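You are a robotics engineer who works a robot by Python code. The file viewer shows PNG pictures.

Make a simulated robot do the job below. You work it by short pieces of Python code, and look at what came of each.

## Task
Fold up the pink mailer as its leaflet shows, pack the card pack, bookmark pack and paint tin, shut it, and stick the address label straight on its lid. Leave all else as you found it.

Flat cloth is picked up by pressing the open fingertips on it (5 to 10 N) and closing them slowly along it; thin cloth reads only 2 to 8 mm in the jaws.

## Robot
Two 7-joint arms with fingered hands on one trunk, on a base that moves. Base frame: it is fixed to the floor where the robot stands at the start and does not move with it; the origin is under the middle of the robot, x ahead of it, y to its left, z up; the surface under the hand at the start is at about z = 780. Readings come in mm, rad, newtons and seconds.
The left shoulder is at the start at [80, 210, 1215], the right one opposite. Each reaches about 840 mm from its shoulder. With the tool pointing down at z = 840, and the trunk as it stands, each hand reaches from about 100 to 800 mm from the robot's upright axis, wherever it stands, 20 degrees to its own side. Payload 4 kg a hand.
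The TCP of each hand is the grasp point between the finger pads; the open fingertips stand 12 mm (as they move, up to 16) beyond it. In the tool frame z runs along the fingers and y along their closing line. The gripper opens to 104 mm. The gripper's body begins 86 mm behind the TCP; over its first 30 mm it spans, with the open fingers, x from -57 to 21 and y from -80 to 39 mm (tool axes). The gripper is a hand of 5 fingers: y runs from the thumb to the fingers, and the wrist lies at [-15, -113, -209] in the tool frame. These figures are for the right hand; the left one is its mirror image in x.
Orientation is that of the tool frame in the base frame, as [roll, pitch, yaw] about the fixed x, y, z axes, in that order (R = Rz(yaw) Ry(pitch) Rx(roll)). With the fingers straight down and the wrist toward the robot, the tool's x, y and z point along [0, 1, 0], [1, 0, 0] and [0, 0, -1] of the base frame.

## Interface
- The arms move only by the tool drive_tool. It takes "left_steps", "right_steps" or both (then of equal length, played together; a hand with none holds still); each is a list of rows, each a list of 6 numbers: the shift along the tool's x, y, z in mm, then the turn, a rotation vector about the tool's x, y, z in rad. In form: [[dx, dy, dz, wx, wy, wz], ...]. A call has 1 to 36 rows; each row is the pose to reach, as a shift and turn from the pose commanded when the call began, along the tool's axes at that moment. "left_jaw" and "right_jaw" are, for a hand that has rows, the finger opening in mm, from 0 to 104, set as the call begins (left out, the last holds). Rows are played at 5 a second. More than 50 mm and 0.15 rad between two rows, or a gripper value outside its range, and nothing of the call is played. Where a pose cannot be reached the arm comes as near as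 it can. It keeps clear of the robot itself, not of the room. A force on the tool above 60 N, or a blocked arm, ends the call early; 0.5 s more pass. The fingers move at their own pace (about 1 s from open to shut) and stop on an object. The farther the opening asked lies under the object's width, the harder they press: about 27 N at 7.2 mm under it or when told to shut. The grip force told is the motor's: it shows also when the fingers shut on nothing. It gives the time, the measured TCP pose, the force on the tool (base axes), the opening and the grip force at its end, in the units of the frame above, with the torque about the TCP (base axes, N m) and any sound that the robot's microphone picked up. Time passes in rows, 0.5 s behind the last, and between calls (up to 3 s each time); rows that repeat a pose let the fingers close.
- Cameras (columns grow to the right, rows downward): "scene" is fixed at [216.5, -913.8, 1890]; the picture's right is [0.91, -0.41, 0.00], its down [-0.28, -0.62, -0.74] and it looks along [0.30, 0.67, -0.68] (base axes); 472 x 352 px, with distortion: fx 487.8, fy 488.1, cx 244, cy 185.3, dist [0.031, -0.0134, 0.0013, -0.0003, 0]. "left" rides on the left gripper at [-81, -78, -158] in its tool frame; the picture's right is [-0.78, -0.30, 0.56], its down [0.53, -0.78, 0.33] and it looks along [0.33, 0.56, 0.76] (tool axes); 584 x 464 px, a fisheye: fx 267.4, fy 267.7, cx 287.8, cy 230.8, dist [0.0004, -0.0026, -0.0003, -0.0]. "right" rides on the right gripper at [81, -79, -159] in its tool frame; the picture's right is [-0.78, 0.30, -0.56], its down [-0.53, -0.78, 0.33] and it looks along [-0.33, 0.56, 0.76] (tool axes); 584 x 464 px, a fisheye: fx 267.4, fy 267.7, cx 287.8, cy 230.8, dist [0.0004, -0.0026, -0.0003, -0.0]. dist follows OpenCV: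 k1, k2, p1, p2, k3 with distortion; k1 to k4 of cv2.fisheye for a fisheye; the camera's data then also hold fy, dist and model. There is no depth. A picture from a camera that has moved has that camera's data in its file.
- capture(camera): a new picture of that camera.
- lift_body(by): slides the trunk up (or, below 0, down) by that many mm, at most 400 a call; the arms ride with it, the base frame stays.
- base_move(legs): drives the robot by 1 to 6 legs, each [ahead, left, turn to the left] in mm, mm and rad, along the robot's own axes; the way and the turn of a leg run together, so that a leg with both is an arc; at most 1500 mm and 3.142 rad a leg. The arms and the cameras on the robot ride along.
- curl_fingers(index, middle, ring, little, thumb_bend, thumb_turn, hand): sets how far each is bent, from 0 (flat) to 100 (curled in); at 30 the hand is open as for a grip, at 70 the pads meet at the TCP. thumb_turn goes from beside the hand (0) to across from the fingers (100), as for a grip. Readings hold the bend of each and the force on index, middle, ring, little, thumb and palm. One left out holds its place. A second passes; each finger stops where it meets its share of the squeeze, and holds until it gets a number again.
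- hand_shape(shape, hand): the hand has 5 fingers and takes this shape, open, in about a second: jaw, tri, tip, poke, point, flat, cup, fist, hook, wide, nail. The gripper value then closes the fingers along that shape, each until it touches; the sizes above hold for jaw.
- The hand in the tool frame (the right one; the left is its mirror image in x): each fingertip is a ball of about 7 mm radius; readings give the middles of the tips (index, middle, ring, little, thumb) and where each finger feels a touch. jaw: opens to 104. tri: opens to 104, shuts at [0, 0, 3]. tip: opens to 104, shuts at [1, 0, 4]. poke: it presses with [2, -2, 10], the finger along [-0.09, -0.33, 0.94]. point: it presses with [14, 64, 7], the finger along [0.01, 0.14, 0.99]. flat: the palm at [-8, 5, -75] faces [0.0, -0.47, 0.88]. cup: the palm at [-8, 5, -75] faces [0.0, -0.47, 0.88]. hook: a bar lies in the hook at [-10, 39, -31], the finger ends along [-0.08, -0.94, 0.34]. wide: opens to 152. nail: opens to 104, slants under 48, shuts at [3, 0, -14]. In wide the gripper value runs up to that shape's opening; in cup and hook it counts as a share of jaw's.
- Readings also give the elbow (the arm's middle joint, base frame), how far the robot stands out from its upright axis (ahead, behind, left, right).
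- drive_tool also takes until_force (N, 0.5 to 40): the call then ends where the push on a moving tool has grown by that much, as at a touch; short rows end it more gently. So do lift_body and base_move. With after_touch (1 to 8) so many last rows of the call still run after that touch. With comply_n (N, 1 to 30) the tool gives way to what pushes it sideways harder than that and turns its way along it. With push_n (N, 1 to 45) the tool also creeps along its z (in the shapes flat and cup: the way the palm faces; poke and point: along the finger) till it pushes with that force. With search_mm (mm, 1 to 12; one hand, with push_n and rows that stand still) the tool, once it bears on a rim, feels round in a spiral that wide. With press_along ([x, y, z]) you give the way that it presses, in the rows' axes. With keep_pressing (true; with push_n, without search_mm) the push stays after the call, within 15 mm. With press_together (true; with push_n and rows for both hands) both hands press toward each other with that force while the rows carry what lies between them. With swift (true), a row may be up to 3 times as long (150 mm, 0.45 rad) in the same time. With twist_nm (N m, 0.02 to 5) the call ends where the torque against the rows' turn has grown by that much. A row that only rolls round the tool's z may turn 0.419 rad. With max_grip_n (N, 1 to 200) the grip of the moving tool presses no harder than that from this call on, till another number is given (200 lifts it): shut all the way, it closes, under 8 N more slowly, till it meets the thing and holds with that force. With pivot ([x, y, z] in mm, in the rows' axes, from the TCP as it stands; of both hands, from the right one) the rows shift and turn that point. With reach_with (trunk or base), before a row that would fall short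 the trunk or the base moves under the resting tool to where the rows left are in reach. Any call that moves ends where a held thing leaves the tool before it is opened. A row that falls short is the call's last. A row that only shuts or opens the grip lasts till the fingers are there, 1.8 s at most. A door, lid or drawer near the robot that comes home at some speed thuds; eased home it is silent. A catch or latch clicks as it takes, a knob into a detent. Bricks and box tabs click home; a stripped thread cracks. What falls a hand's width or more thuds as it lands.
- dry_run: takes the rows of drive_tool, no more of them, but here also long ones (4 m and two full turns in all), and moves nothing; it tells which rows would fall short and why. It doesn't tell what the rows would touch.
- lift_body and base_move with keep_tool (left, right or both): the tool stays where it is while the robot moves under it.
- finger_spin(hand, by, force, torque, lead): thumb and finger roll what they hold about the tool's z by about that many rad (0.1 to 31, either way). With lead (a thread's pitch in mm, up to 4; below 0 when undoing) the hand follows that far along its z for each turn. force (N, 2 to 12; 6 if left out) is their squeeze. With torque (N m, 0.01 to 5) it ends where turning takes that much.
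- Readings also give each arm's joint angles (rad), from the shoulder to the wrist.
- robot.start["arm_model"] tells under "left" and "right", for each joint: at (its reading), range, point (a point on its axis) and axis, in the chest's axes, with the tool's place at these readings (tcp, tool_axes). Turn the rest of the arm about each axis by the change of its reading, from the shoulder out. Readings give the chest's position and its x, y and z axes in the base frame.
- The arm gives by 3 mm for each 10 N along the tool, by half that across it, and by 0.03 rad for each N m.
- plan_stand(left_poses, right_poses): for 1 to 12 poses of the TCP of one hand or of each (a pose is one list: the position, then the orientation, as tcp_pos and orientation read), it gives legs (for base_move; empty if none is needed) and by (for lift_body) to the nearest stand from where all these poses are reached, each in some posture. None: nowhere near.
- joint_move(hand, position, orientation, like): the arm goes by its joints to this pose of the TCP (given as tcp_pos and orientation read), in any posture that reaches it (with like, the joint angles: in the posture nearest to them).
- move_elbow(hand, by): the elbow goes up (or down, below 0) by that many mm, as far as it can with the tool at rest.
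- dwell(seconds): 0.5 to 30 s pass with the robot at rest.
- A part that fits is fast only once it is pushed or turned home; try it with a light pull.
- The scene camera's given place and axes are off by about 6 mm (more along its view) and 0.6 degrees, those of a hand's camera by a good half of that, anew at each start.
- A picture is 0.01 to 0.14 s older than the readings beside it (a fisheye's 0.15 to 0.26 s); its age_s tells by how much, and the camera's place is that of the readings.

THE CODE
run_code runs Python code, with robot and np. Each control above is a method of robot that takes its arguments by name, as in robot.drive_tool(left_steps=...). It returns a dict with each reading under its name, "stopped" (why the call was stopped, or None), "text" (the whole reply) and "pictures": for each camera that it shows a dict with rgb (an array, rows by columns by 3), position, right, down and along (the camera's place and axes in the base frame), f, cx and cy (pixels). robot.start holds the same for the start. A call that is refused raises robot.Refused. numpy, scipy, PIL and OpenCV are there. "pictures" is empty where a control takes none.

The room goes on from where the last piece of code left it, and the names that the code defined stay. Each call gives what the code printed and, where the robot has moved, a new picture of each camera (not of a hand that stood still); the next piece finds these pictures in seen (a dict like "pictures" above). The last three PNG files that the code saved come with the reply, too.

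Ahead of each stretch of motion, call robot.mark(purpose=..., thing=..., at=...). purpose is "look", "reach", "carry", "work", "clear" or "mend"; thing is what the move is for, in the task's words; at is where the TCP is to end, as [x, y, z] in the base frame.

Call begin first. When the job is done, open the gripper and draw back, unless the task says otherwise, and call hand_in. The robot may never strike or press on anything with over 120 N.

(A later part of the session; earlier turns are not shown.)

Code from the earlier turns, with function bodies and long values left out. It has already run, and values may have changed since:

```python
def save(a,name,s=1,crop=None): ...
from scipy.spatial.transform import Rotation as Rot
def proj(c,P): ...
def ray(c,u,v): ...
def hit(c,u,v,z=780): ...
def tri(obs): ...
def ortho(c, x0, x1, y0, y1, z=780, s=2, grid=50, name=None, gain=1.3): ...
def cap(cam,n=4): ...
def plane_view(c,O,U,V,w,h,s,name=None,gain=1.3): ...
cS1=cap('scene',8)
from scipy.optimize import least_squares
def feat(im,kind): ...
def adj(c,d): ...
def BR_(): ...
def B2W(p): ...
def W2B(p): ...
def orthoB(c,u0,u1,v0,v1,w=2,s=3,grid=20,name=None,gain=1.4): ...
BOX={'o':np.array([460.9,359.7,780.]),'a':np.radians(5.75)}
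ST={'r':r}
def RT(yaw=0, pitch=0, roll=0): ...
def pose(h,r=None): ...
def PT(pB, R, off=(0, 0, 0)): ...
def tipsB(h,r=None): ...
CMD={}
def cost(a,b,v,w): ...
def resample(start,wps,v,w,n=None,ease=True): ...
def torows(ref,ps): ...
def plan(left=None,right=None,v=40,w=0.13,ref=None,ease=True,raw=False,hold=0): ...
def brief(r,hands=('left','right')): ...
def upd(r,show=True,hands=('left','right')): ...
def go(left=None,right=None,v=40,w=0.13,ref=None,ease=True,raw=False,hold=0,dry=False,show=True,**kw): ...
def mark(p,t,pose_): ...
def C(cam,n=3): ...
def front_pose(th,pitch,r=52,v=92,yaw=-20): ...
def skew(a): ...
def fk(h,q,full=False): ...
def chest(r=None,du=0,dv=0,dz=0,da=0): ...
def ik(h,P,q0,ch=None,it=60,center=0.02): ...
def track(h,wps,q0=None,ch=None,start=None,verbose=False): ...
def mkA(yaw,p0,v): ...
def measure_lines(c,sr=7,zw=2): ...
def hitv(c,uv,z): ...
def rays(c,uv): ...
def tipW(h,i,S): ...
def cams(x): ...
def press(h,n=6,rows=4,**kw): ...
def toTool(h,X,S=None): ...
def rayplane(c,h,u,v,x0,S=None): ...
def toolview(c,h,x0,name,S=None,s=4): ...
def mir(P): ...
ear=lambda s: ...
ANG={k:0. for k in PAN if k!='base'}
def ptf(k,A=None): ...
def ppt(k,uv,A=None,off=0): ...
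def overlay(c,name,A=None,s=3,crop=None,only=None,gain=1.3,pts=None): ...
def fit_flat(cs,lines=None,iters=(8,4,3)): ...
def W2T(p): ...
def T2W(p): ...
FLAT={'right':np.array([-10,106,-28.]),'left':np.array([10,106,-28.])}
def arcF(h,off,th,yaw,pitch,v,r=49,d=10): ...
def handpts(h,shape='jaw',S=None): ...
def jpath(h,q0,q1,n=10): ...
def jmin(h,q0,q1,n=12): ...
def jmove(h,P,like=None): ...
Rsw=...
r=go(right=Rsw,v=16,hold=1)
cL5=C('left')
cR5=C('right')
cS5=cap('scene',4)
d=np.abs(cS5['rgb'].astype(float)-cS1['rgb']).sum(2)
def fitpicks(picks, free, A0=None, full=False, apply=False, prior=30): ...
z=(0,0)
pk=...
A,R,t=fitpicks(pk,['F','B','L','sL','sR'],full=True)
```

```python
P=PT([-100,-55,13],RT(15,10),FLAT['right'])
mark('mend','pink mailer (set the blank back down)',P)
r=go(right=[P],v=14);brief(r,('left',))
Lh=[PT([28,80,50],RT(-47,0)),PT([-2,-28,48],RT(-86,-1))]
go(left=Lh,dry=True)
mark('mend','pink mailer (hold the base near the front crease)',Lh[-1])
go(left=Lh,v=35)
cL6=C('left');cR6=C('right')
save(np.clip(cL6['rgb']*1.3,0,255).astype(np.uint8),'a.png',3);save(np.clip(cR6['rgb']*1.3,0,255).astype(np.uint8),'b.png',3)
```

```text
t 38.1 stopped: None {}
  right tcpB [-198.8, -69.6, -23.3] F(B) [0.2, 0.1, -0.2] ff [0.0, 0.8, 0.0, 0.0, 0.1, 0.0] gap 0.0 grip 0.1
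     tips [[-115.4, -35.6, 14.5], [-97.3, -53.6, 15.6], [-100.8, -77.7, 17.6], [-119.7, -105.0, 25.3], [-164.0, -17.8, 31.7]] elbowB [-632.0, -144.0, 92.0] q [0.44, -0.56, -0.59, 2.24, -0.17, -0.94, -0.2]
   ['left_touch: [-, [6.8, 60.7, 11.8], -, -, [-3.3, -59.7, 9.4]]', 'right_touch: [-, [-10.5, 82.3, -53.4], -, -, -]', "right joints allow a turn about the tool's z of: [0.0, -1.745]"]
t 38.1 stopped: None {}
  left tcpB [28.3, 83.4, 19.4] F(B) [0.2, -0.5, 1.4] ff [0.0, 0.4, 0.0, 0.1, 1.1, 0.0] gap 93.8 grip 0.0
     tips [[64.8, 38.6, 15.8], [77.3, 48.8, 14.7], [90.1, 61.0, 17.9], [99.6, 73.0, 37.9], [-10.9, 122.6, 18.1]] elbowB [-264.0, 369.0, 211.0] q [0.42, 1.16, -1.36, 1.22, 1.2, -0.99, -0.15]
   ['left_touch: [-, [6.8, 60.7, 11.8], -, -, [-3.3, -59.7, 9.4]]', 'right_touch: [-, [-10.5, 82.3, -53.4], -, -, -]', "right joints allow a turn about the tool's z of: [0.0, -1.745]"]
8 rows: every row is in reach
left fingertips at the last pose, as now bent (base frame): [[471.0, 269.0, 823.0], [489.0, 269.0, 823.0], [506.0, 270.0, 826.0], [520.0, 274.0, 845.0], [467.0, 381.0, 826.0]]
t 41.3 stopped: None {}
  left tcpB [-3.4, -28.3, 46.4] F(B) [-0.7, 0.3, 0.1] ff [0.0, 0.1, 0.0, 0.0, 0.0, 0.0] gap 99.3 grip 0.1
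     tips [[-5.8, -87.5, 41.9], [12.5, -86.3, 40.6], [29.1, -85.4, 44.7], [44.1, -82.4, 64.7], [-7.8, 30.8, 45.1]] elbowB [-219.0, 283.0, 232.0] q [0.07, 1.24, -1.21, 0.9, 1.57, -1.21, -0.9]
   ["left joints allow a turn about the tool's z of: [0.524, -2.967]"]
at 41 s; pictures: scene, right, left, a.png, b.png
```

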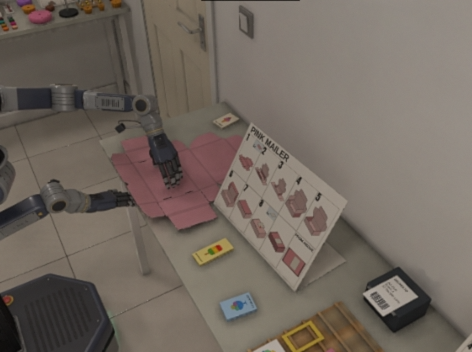

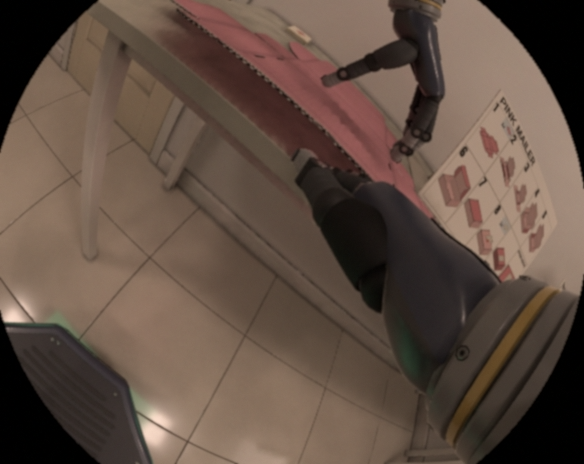

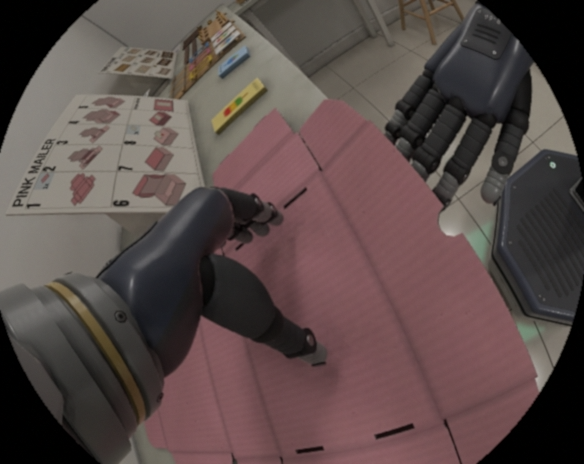

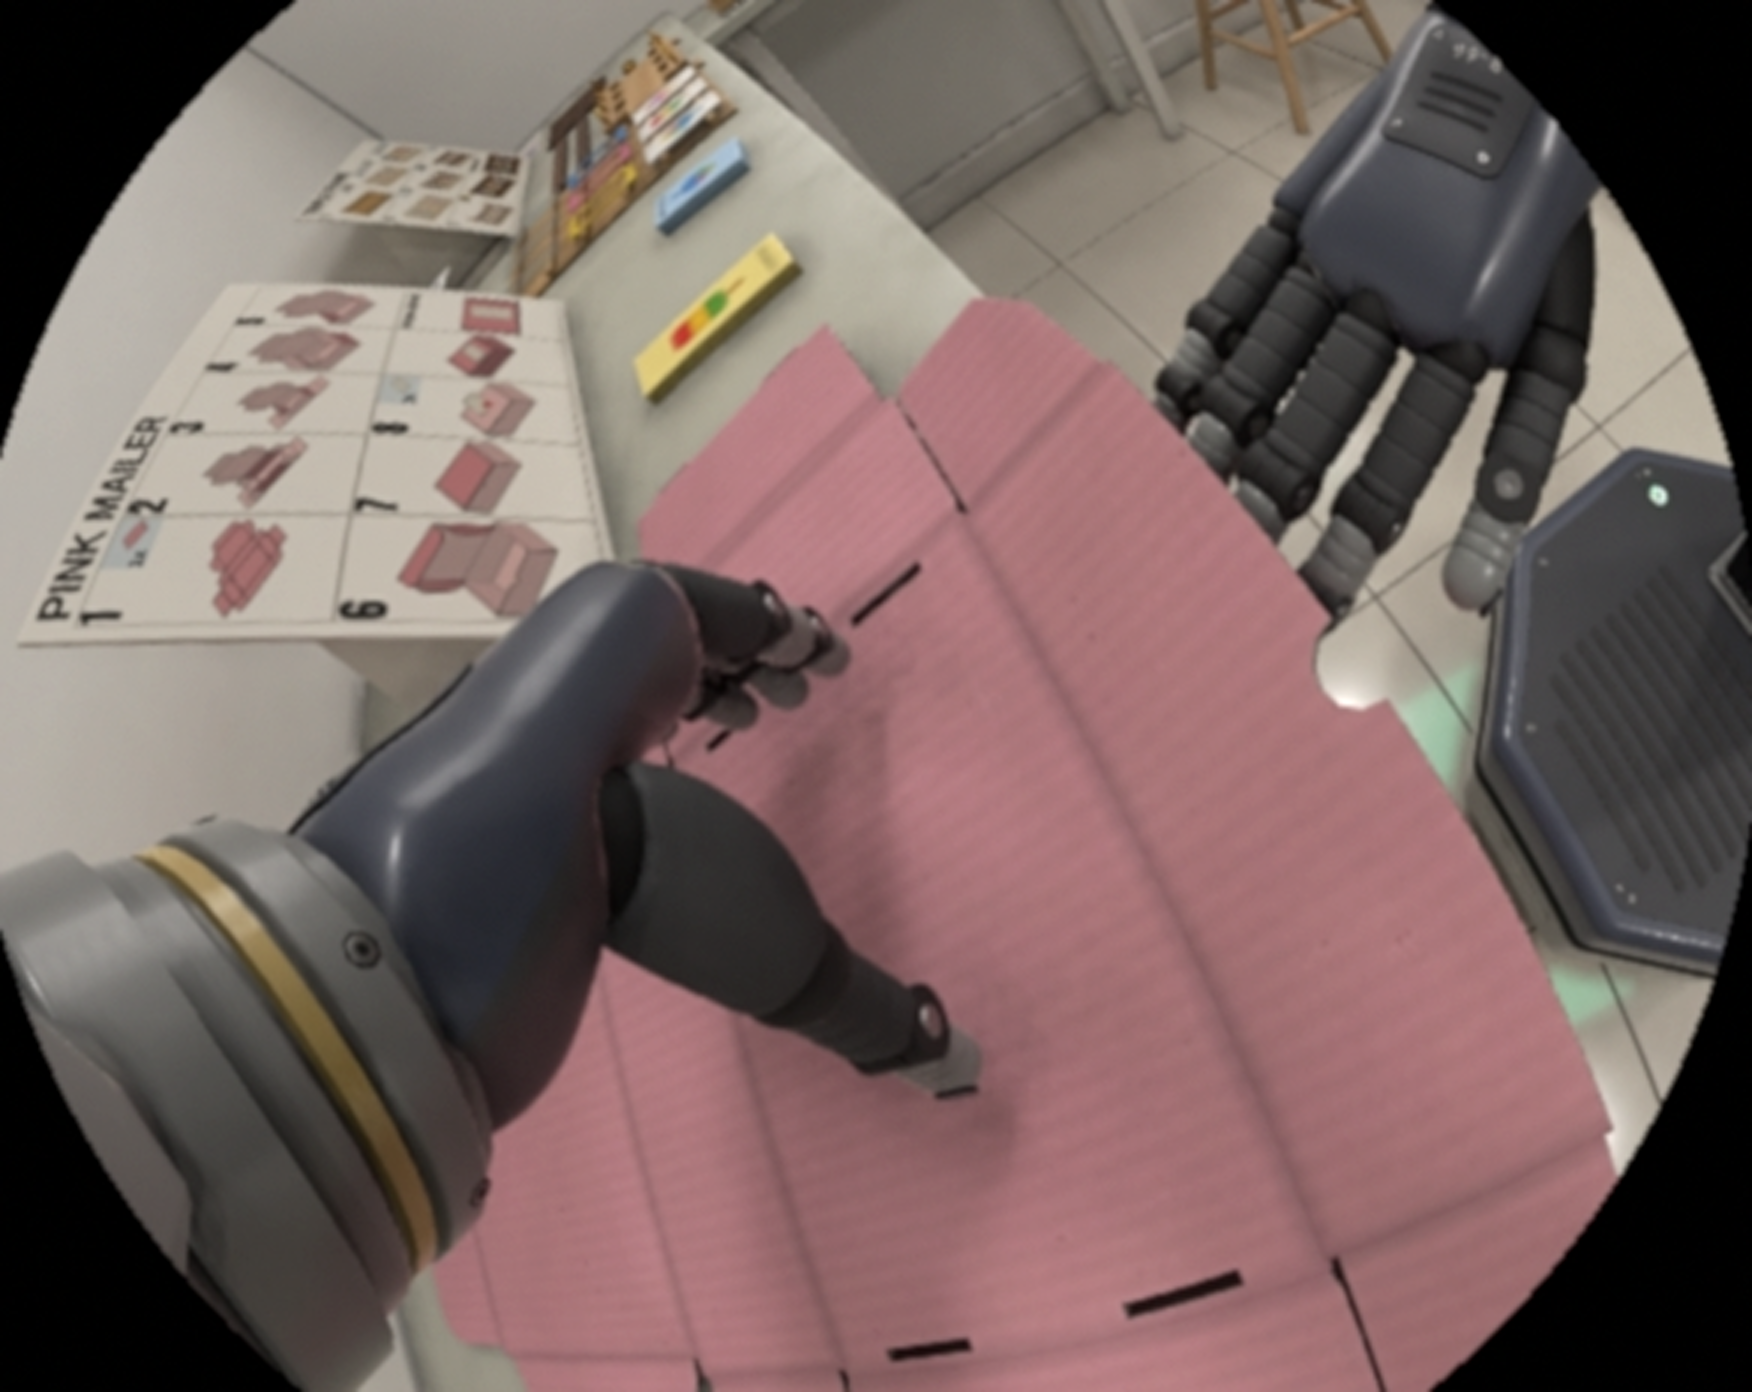

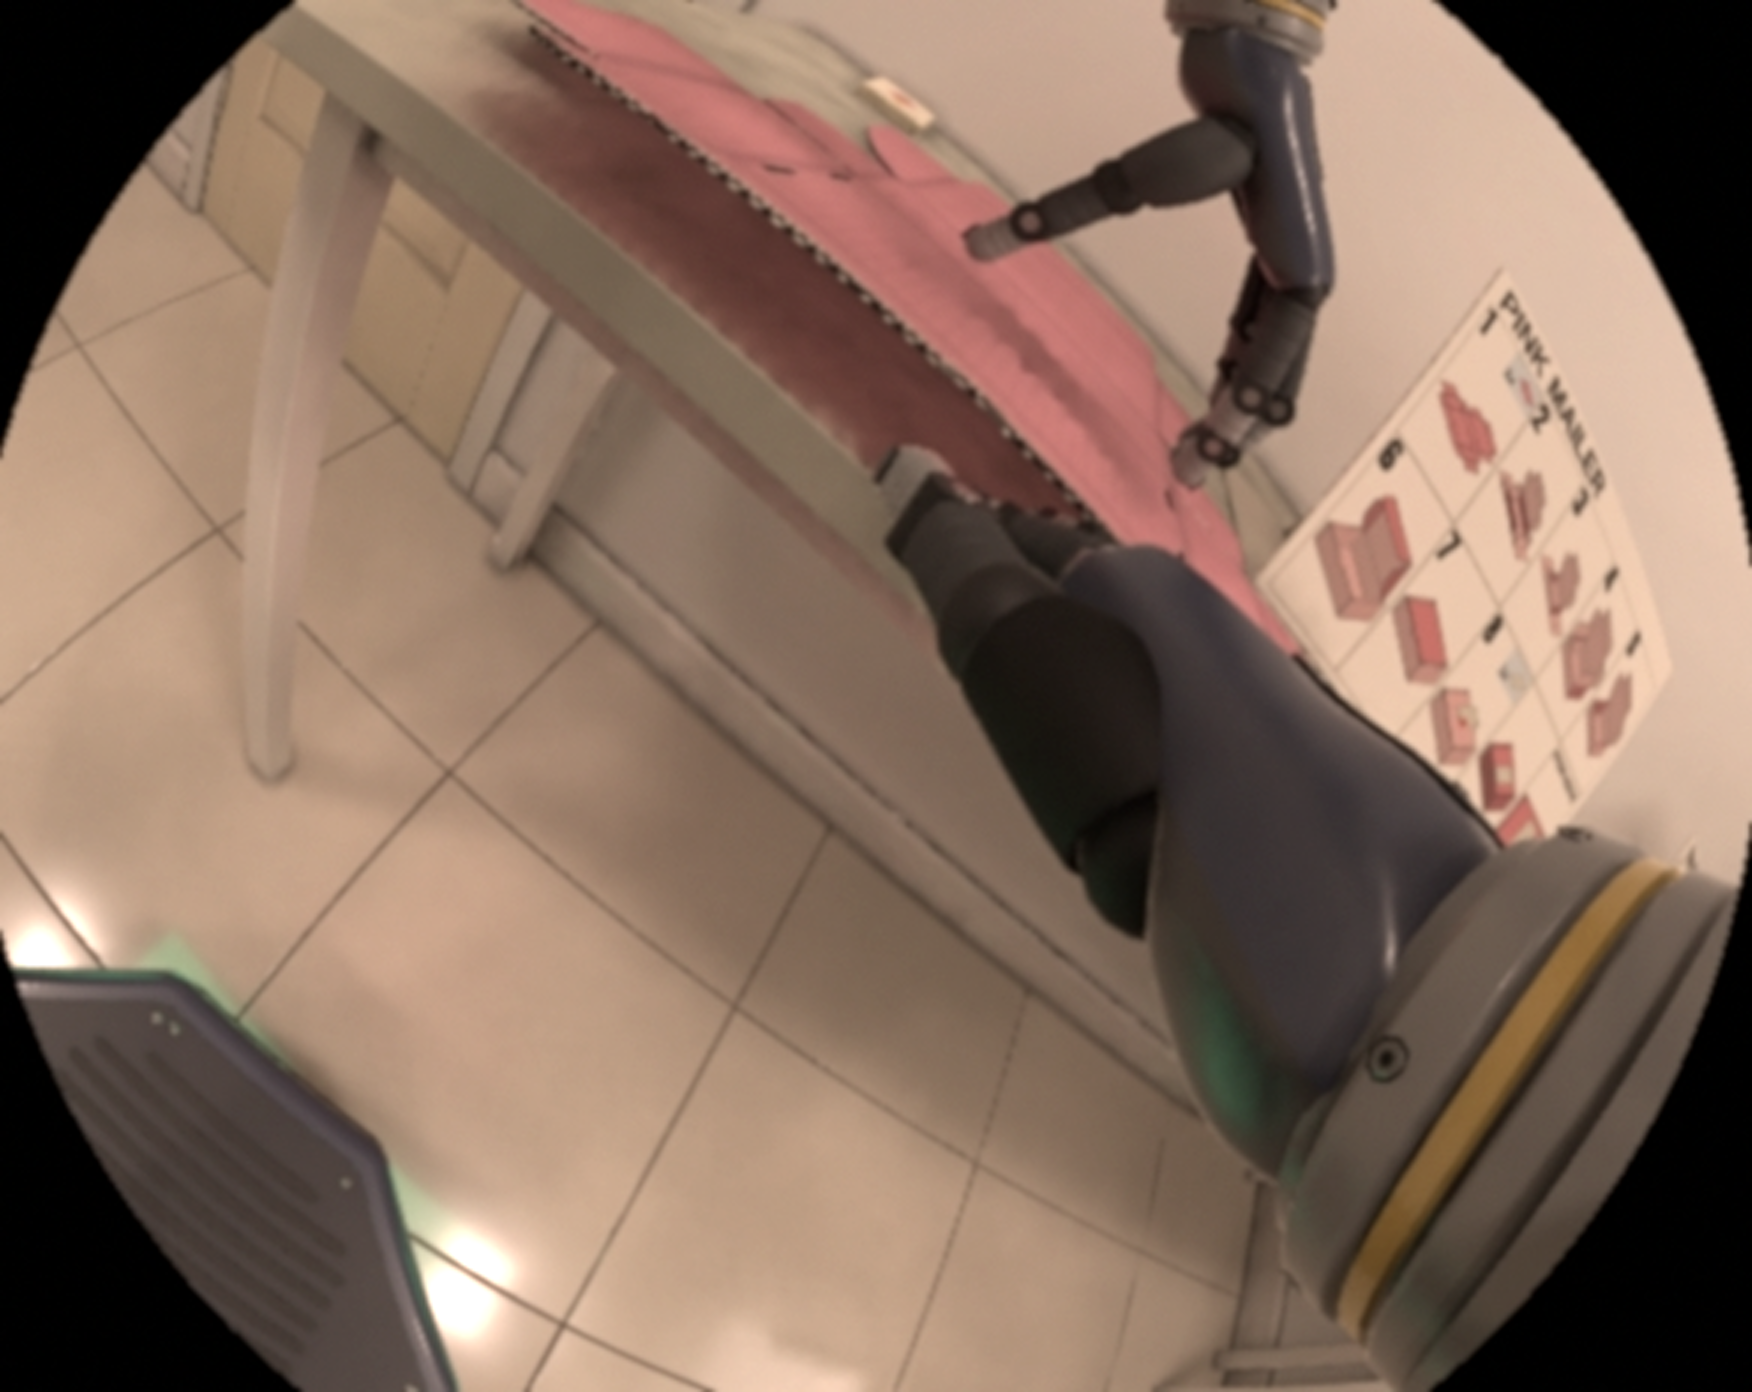

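```python
pk=[(cL6,'base',(-74.4,116),(1335,1262),3,z),(cL6,'base',(-74.4,-116),(963,511),3,z),(cL6,'base',(74.4,116),(843,1373),3,z),
(cL6,'base',(-54.5,109.7),(1240,1278),3,z),(cL6,'base',(-23.5,109.7),(1127,1311),3,z),(cL6,'base',(-54.5,-109.7),(919,567),3,z),(cL6,'base',(-23.5,-109.7),(853,624),3,z),(cL6,'base',(23.5,109.7),(969,1345),3,z),(cL6,'base',(54.5,109.7),(890,1356),3,z),
(cL6,'F',(-141.4,112.5),(1614,1130),3,z),(cL6,'F',(-141.4,10),(1388,700),3,z),(cL6,'F',(-141.4,-10),(1330,618),3,z),(cL6,'F',(-141.4,-112.5),(1110,362),3,z),
(cL6,'B',(142.7,108),(697,1360),3,z),(cL6,'iR',(-68,-257),(828,324),3,z),(cL6,'sR',(-74.6,-183.5),(897,400),3,z),(cL6,'L',(287.7,104.5),(502,1345),3,z)]
A,R,t=fitpicks(pk,['F','B','sR'],full=True)
for k,uv in(('base',(-74,116)),('base',(-74,-116)),('base',(74,116)),('base',(74,-116)),('B',(142,112)),('T',(350,80)),('T',(350,-80)),('iL',(68,257)),('iL',(-68,257)),('iR',(68,-257)),('F',(-141.4,-55))): print(k,uv,np.round(R@ppt(k,uv,A)+t))
```

```text
pose [11.2 -2.3  4.  11.8 -0.2  6.2] {'F': np.float64(11.7), 'B': np.float64(4.9), 'sR': np.float64(-0.5)} res [[-1.3, 2.3], [-0.1, 0.4], [1.0, 1.2], [0.7, -0.7], [-0.7, 0.1], [1.4, -0.9], [0.4, -0.5], [1.0, -0.5], [-0.8, -0.3], [-1.4, -0.2], [-1.5, -1.4], [0.8, 1.7], [0.0, -0.5], [-0.6, 1.7], [0.9, -0.2], [-0.7, -0.5], [0.5, 2.5]]
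base (-74, 116) [-70. 108.  22.]
base (-74, -116) [ -54. -123.   22.]
base (74, 116) [ 77. 119.   6.]
base (74, -116) [  93. -113.    6.]
B (142, 112) [145. 119.   4.]
T (350, 80) [354. 102.  -1.]
T (350, -80) [366. -57.  -0.]
iL (68, 257) [ 61. 259.   7.]
iL (-68, 257) [-74. 249.  21.]
iR (68, -257) [  97. -254.    5.]
F (-141.4, -55) [-122.  -67.   43.]
at 41 s; pictures: none, as the robot has not moved
```

```python
BOX['o']=B2W([11.0,-2.3,0]);BOX['a']+=np.radians(4.0)
P=PT([-14,-28,7],RT(-90,-1.5))
mark('work','pink mailer (hold the base down)',P)
go(left=[P],v=12,hold=1)
Rsw=[arcF('right',FLAT['right'],th,11,10,-45,r=rr) for th,rr in((45,46),(55,51),(65,52),(75,52),(85,52),(95,52),(104,52))]
mark('work','pink mailer front wall',Rsw[-1])
r=go(right=Rsw[:3],v=12,hold=1);brief(r,('left',))
cL7=C('left')
overlay(cL7,'a.png',{'F':65},s=2.5)
```

```text
t 43.0 stopped: None {}
  left tcpB [-11.1, -28.5, 14.3] F(B) [-1.6, 2.2, 11.5] ff [0.0, 12.0, 0.0, 0.0, 0.0, 0.0] gap 100.5 grip 0.0
     tips [[-17.8, -87.4, 10.7], [0.5, -86.9, 11.1], [17.1, -87.9, 13.8], [32.2, -85.7, 33.9], [-11.1, 30.7, 11.9]] elbowB [-217.0, 296.0, 221.0] q [0.04, 1.2, -1.23, 0.82, 1.6, -1.14, -0.99]
   ['left_touch: [-, [6.9, 63.0, 11.1], -, -, -]', 'right_touch: [-, [-10.9, 91.6, -44.9], [-32.5, 86.7, -44.9], -, -]', "left joints allow a turn about the tool's z of: [0.524, -2.793]"]
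t 44.5 stopped: None {}
  right tcpB [-206.1, -50.6, 6.0] F(B) [-4.0, -0.1, -5.2] ff [0.0, 3.5, 2.0, 0.1, 0.1, 0.0] gap 0.0 grip 0.1
     tips [[-121.5, -22.4, 42.1], [-108.0, -42.1, 40.9], [-109.4, -64.0, 44.9], [-129.3, -91.6, 53.9], [-167.6, -1.8, 61.4]] elbowB [-624.0, -104.0, 74.0] q [0.48, -0.46, -0.68, 2.3, -0.18, -1.1, -0.15]
   ['left_touch: [-, [7.6, 64.0, 11.0], -, -, -]', 'right_touch: [-, [-14.8, 107.8, -23.6], [-36.7, 103.8, -23.2], -, -]', "right joints allow a turn about the tool's z of: [0.0, -5.061]"]
t 44.5 stopped: None {}
  left tcpB [-9.4, -27.8, 14.1] F(B) [1.7, 1.8, 12.4] ff [0.1, 12.3, 0.1, 0.0, 0.0, 0.0] gap 101.3 grip 0.0
     tips [[-15.8, -86.7, 10.7], [3.1, -89.2, 10.1], [19.1, -87.0, 13.9], [34.1, -84.6, 34.0], [-9.8, 31.4, 11.5]] elbowB [-217.0, 296.0, 221.0] q [0.05, 1.2, -1.23, 0.82, 1.6, -1.14, -0.98]
   ['left_touch: [-, [7.6, 64.0, 11.0], -, -, -]', 'right_touch: [-, [-14.8, 107.8, -23.6], [-36.7, 103.8, -23.2], -, -]', "right joints allow a turn about the tool's z of: [0.0, -5.061]"]
at 45 s; pictures: scene, right, left, a.png
```

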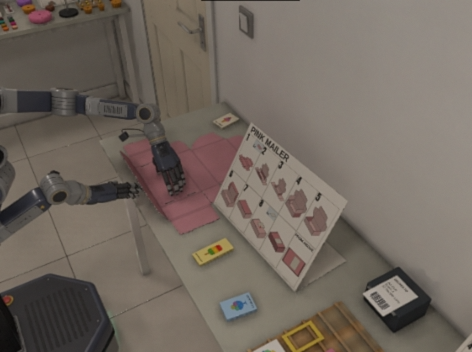

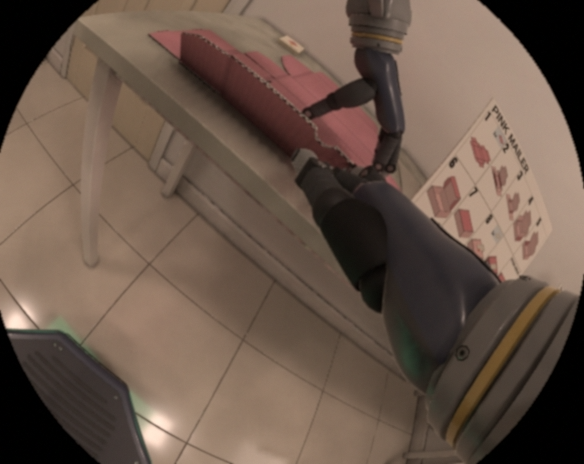

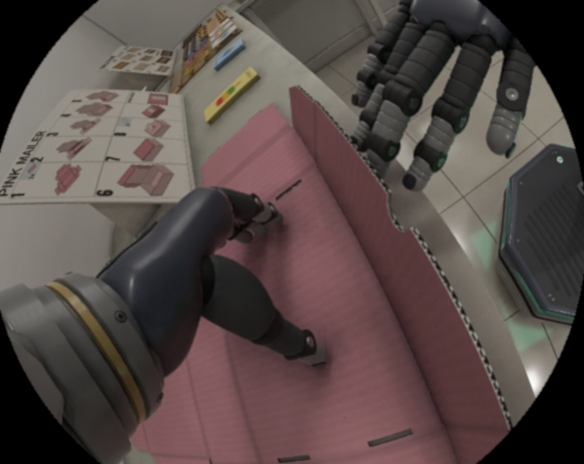

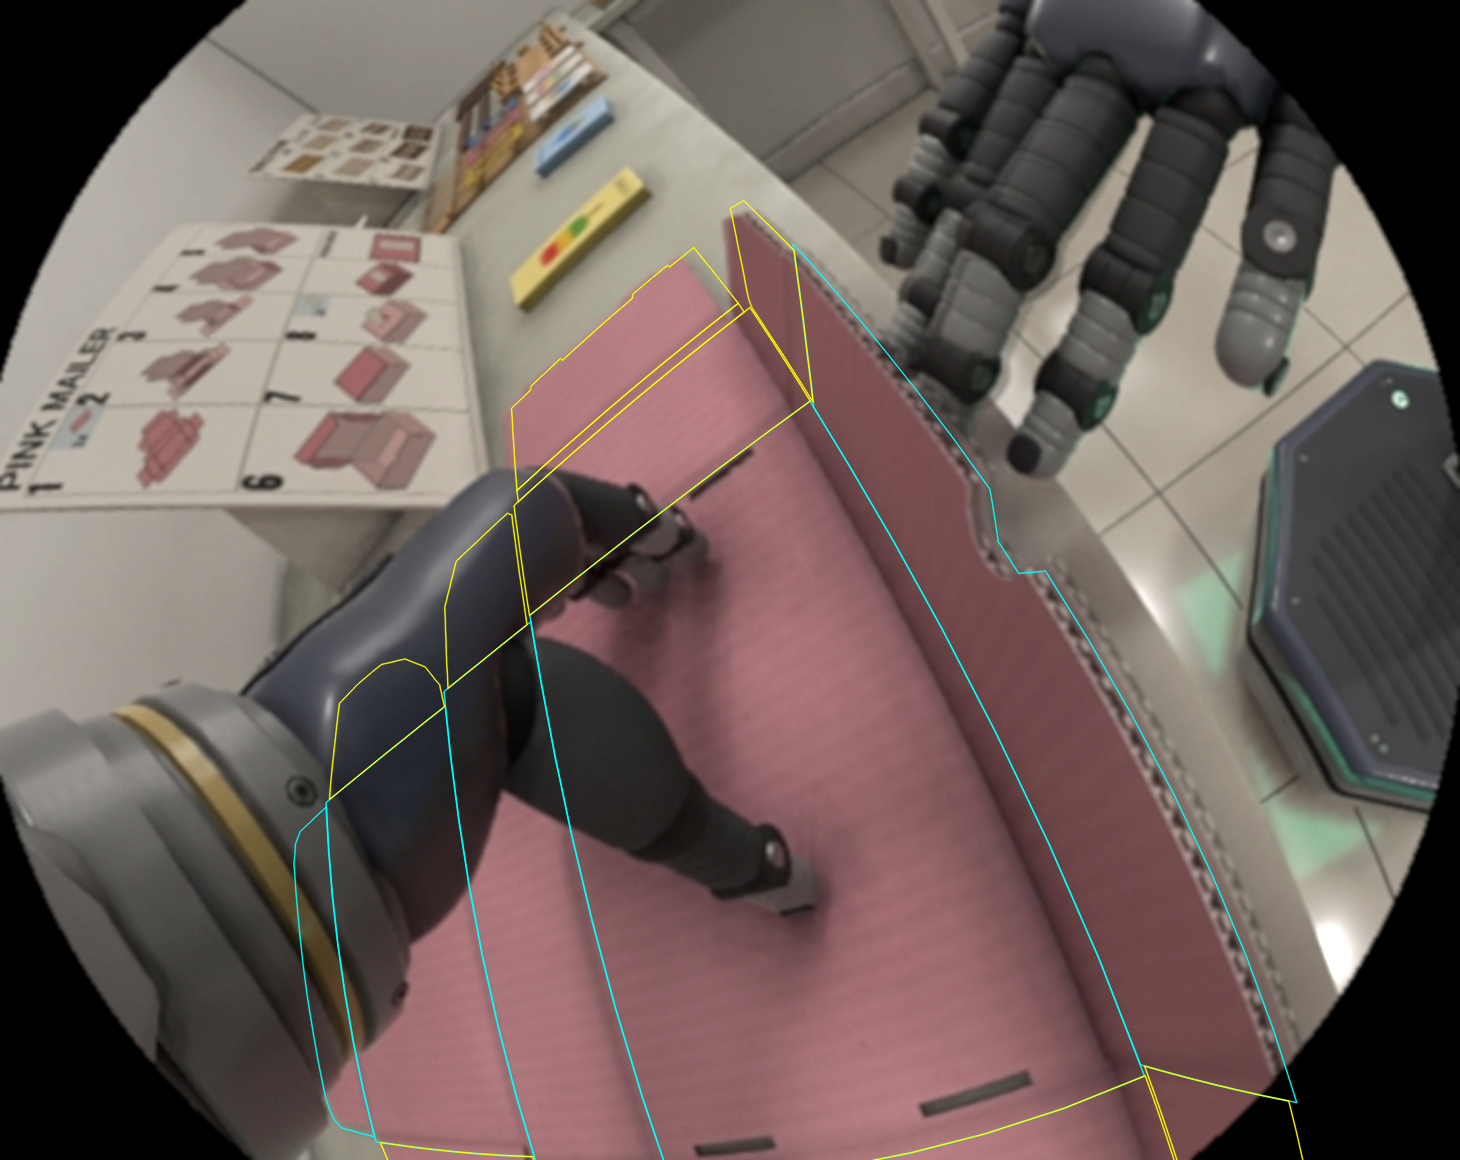

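```python
r=upd(robot.drive_tool(left_steps=[[0,0,2,-0.018,0,0],[0,0,3.5,-0.03,0,0],[0,0,3.5,-0.03,0,0]]),hands=('left',))
cL7=C('left');save(np.clip(cL7['rgb']*1.3,0,255).astype(np.uint8),'a.png',3)
```

```text
t 46.0 stopped: None {}
  left tcpB [-7.8, -29.9, 11.4] F(B) [3.8, 0.2, 14.0] ff [0.0, 11.5, 0.0, 0.1, 2.5, 0.1] gap 101.3 grip 0.1
     tips [[-14.2, -88.9, 9.1], [3.8, -89.4, 9.0], [20.7, -89.1, 12.3], [35.7, -86.4, 32.4], [-8.5, 30.0, 7.7]] elbowB [-217.0, 295.0, 215.0] q [0.05, 1.18, -1.22, 0.81, 1.6, -1.13, -1.01]
   ['left_touch: [-, [6.5, 62.3, 11.4], -, -, [0.0, -60.1, 8.7]]', 'right_touch: [-, [-15.0, 114.7, -19.8], [-38.5, 108.0, -28.8], -, -]', "left joints allow a turn about the tool's z of: [0.524, -2.793]"]
at 46 s; pictures: scene, a.png
```

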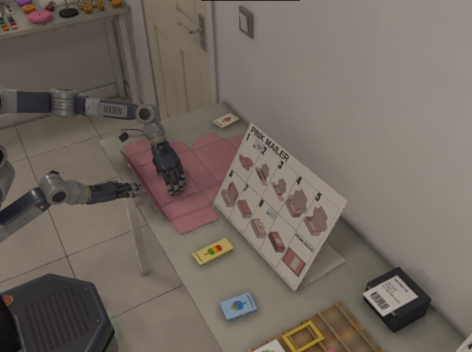

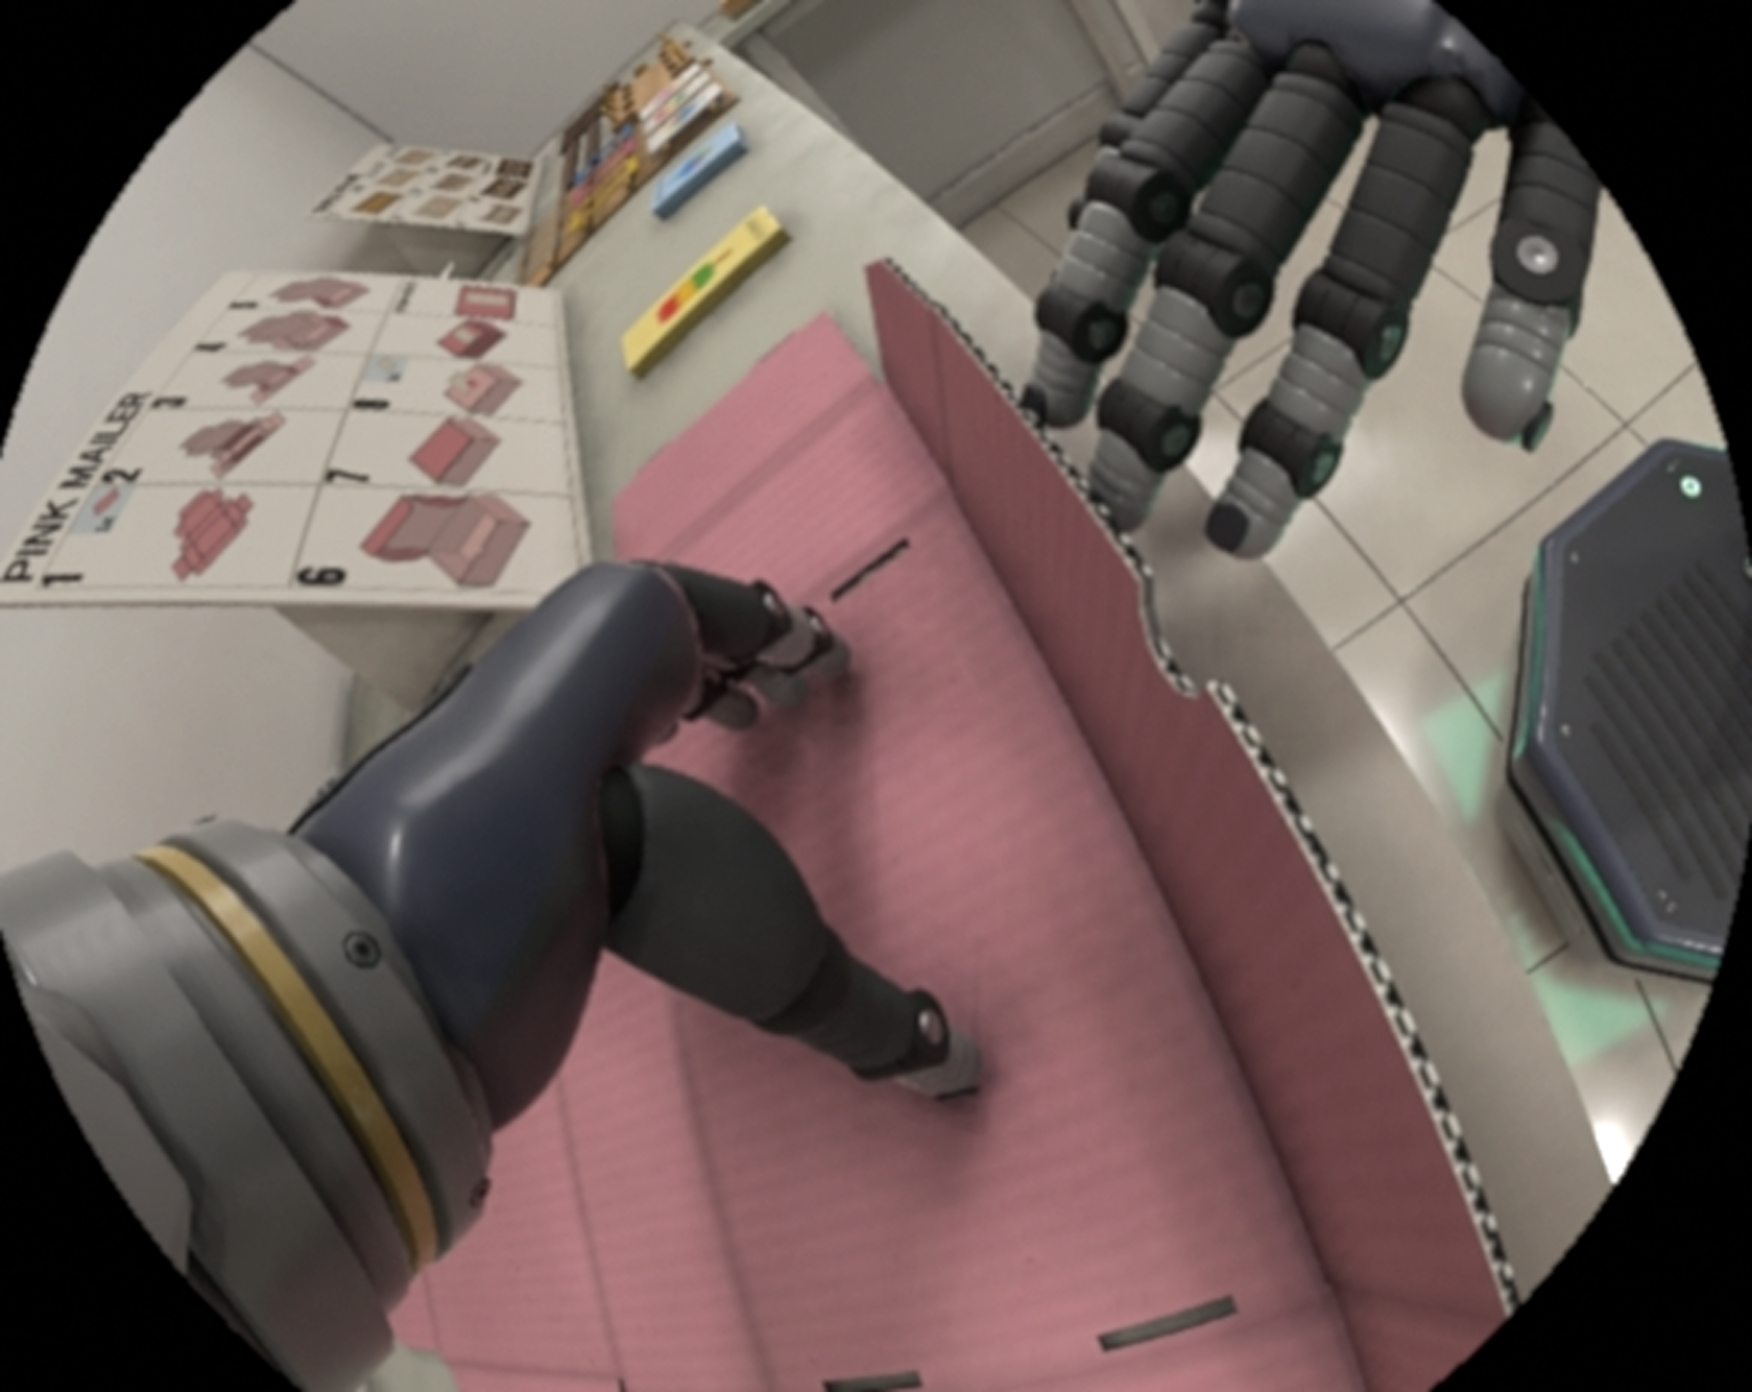

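```python
brief(ST['r']);print(ST['r']['chest position'],ST['r']['right_fingertips'])
pk=[(cL7,'base',(-74.4,114),(1328,1285),3,z),(cL7,'base',(-74.4,-114),(948,475),3,z),
(cL7,'base',(-54.5,109.7),(1233,1305),3,z),(cL7,'base',(-23.5,109.7),(1101,1344),3,z),(cL7,'base',(-54.5,-109.7),(908,543),3,z),(cL7,'base',(-23.5,-109.7),(833,600),3,z),(cL7,'base',(23.5,109.7),(919,1380),3,z),
(cL7,'F',(-141.4,10),(1207,683),3,z),(cL7,'F',(-141.4,-10),(1137,585),3,z),(cL7,'F',(-141.4,-112.5),(932,308),3,z),(cL7,'iR',(-68,-257),(828,312),3,z)]
A,R,t=fitpicks(pk,['F'],{'F':65},full=True)
A,R,t=fitpicks(pk,['F'],{'F':65})
```

```text
t 46.0 stopped: None {}
  left tcpB [-7.8, -29.9, 11.4] F(B) [3.8, 0.2, 14.0] ff [0.0, 11.5, 0.0, 0.1, 2.5, 0.1] gap 101.3 grip 0.1
     tips [[-14.2, -88.9, 9.1], [3.8, -89.4, 9.0], [20.7, -89.1, 12.3], [35.7, -86.4, 32.4], [-8.5, 30.0, 7.7]] elbowB [-217.0, 295.0, 215.0] q [0.05, 1.18, -1.22, 0.81, 1.6, -1.13, -1.01]
  right tcpB [-205.0, -49.7, 8.9] F(B) [-3.1, 0.7, -0.6] ff [0.0, 1.1, 2.2, 0.0, 0.0, 0.1] gap 0.0 grip 0.0
     tips [[-120.4, -21.3, 47.4], [-103.8, -41.4, 49.6], [-106.2, -63.6, 57.1], [-129.0, -90.7, 58.1], [-167.6, -0.9, 64.9]] elbowB [-629.0, -103.0, 78.0] q [0.47, -0.47, -0.67, 2.3, -0.18, -1.08, -0.15]
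   ['left_touch: [-, [6.5, 62.3, 11.4], -, -, [0.0, -60.1, 8.7]]', 'right_touch: [-, [-15.0, 114.7, -19.8], [-38.5, 108.0, -28.8], -, -]', "left joints allow a turn about the tool's z of: [0.524, -2.793]"]
[-86.9, 348.2, 1117.1] [[11.4, 94.1, -21.4], [-11.5, 106.7, -21.3], [-32.8, 101.5, -30.0], [-54.9, 74.5, -36.1], [40.7, 55.8, -46.4]]
pose [ 6.8 -4.3 -0.  -0.7 -0.  -0.3] {'F': np.float64(64.1)} res [[0.7, 0.4], [2.4, 7.0], [-0.1, -0.3], [-1.1, 0.2], [0.1, -0.2], [-0.7, -0.1], [0.4, -0.4], [-1.3, -0.7], [1.6, 0.6], [-0.2, -0.5], [-0.6, -0.1]]
pose [ 6.6 -4.1 -0. ] {'F': np.float64(63.9)} res [[0.9, 1.2], [2.2, 6.4], [-0.1, 0.4], [-1.2, 0.8], [-0.2, -0.6], [-0.9, -0.4], [0.2, 0.1], [-1.5, -1.2], [1.3, -0.1], [-0.8, -1.4], [-0.8, -0.6]]
at 46 s; pictures: none, as the robot has not moved
```

```python
BOX['o']=B2W([6.7,-4.2,0])
upd(robot.drive_tool(left_steps=[[0,0,4,-0.01,0,0]]*2),hands=('left',))
Rsw=[arcF('right',FLAT['right'],th,8,12,-40,r=52) for th in(72,82,92,100,107)]
mark('work','pink mailer front wall',Rsw[-1])
r=go(right=Rsw,v=10,hold=1,ref={'right':pose('right')});brief(r,('left',))
cL8=C('left');overlay(cL8,'a.png',{'F':104},s=3,only=['base','F','eFR','iR'])
```

```text
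t 46.9 stopped: None {}
  left tcpB [-14.9, -26.6, 12.3] F(B) [2.0, -0.7, 18.9] ff [0.0, 13.2, 0.0, 0.0, 6.2, 0.1] gap 101.3 grip 0.0
     tips [[-21.2, -85.6, 10.7], [-4.0, -85.0, 11.1], [13.6, -85.8, 14.0], [28.6, -82.8, 34.1], [-15.0, 32.9, 9.2]] elbowB [-224.0, 299.0, 215.0] q [0.05, 1.18, -1.21, 0.81, 1.61, -1.12, -1.02]
   ['left_touch: [-, [7.5, 62.4, 12.2], -, -, [0.0, -61.3, 7.8]]', 'right_touch: [-, [-15.3, 111.6, -15.0], [-36.7, 104.9, -23.1], -, -]', "left joints allow a turn about the tool's z of: [0.524, -2.793]"]
t 48.9 stopped: None {}
  right tcpB [-170.2, -41.9, 12.1] F(B) [-3.9, -0.2, -0.7] ff [0.0, 4.7, 0.1, 0.0, 0.0, 0.0] gap 0.0 grip 0.2
     tips [[-86.2, -18.5, 49.0], [-68.1, -39.2, 53.8], [-78.0, -60.1, 52.3], [-97.5, -86.7, 63.0], [-131.5, 5.0, 68.9]] elbowB [-581.0, -120.0, 51.0] q [0.55, -0.28, -0.82, 2.2, -0.24, -1.14, 0.02]
   ['left_touch: [-, [8.1, 62.6, 10.8], -, -, [-1.6, -64.6, 6.8]]', 'right_touch: [-, [-15.5, 114.7, -19.7], -, -, -]', "right joints allow a turn about the tool's z of: [2.443, -4.538]"]
t 48.9 stopped: None {}
  left tcpB [-15.7, -25.2, 10.8] F(B) [4.1, 0.7, 20.6] ff [0.0, 12.4, 0.0, 0.1, 7.9, 0.0] gap 94.3 grip 0.1
     tips [[-22.1, -84.3, 9.0], [-4.4, -85.3, 8.3], [12.8, -84.4, 12.3], [27.7, -81.5, 32.4], [-15.8, 34.3, 7.9]] elbowB [-224.0, 299.0, 215.0] q [0.05, 1.18, -1.22, 0.81, 1.6, -1.13, -1.02]
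   ['left_touch: [-, [8.1, 62.6, 10.8], -, -, [-1.6, -64.6, 6.8]]', 'right_touch: [-, [-15.5, 114.7, -19.7], -, -, -]', "right joints allow a turn about the tool's z of: [2.443, -4.538]"]
at 50 s; pictures: scene, right, left, a.png
```

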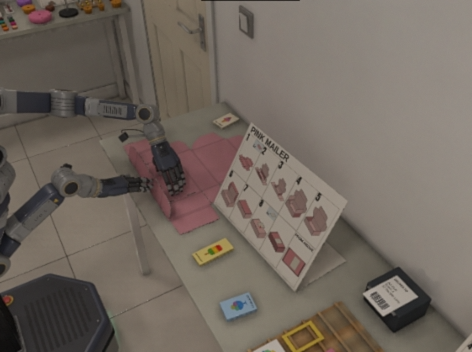

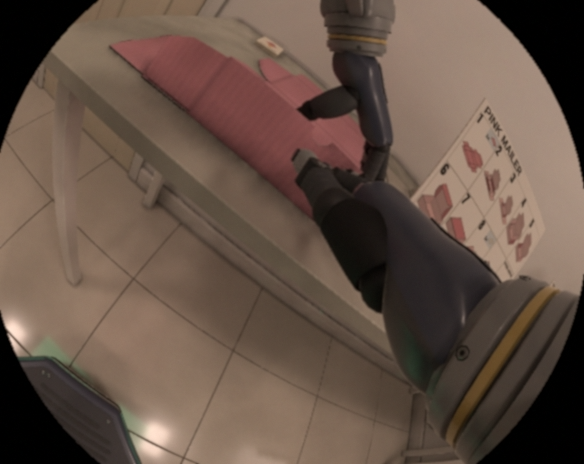

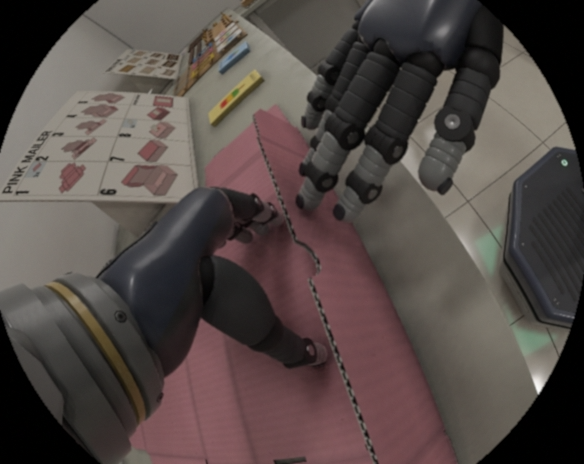

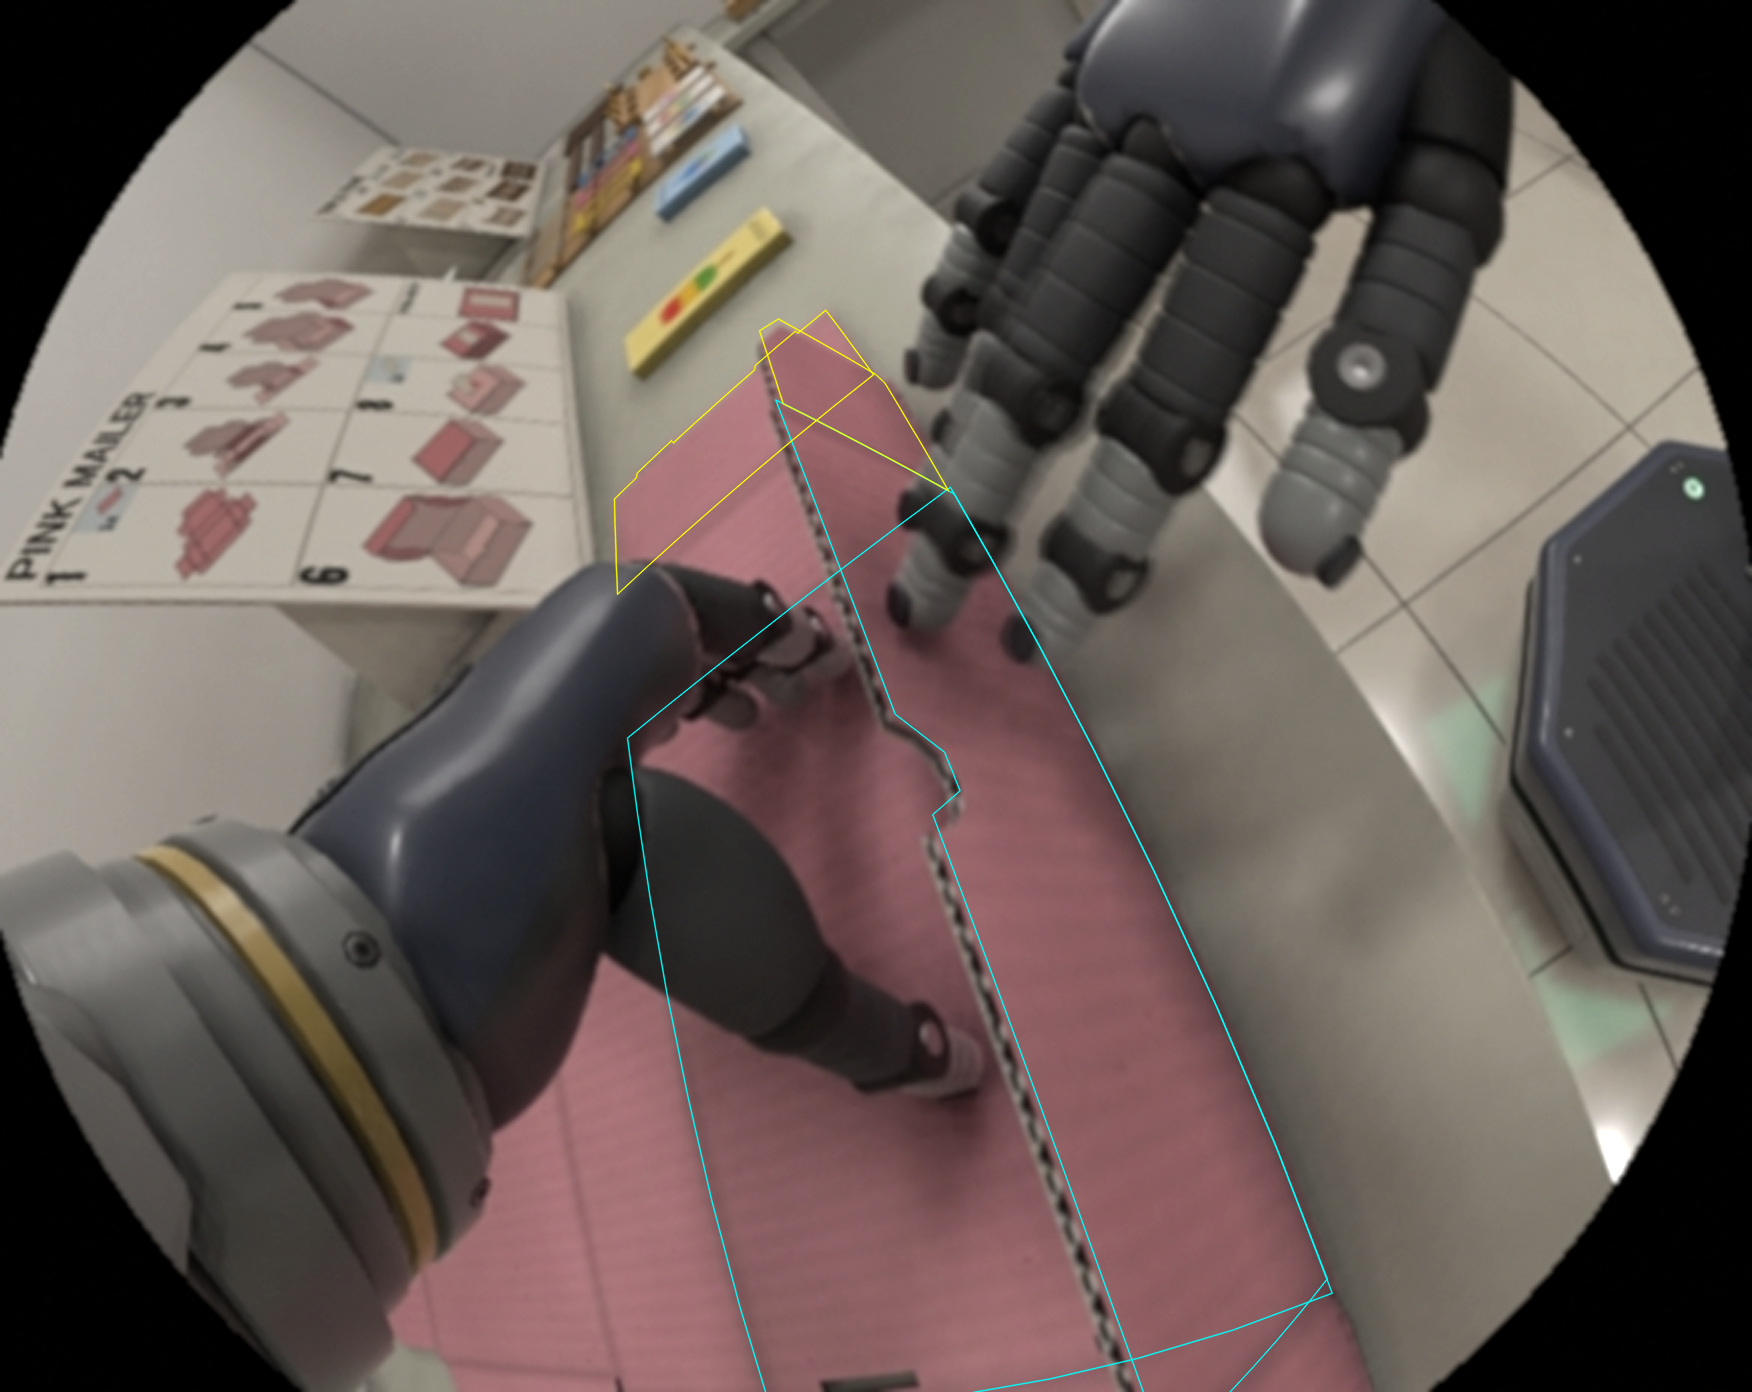

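```python
P=arcF('right',FLAT['right'],83,8,12,-40,r=52)
mark('clear','pink mailer front wall',P)
r=go(right=[P],v=10,hold=1,ref=CMD)
cL9=C('left');overlay(cL9,'a.png',{'F':90},s=3,only=['base','F','eFR','iR'])
```

```text
t 52.4 stopped: None {}
  right tcpB [-191.4, -43.6, 11.0] F(B) [-1.6, -0.1, 0.1] ff [0.0, 1.8, 0.1, 0.0, 0.0, 0.1] gap 0.0 grip 0.1
     tips [[-107.3, -18.5, 50.4], [-91.4, -38.7, 52.8], [-99.2, -61.9, 51.0], [-118.8, -88.4, 61.8], [-152.6, 3.3, 67.7]] elbowB [-612.0, -100.0, 65.0] q [0.54, -0.4, -0.79, 2.25, -0.27, -1.09, -0.04]
   ['left_touch: [-, [8.4, 62.8, 11.0], -, -, [-2.0, -64.1, 6.7]]', 'right_touch: [-, [-14.6, 113.9, -18.3], -, -, -]', "right joints allow a turn about the tool's z of: [0.175, -4.712]"]
at 54 s; pictures: scene, right, a.png
```

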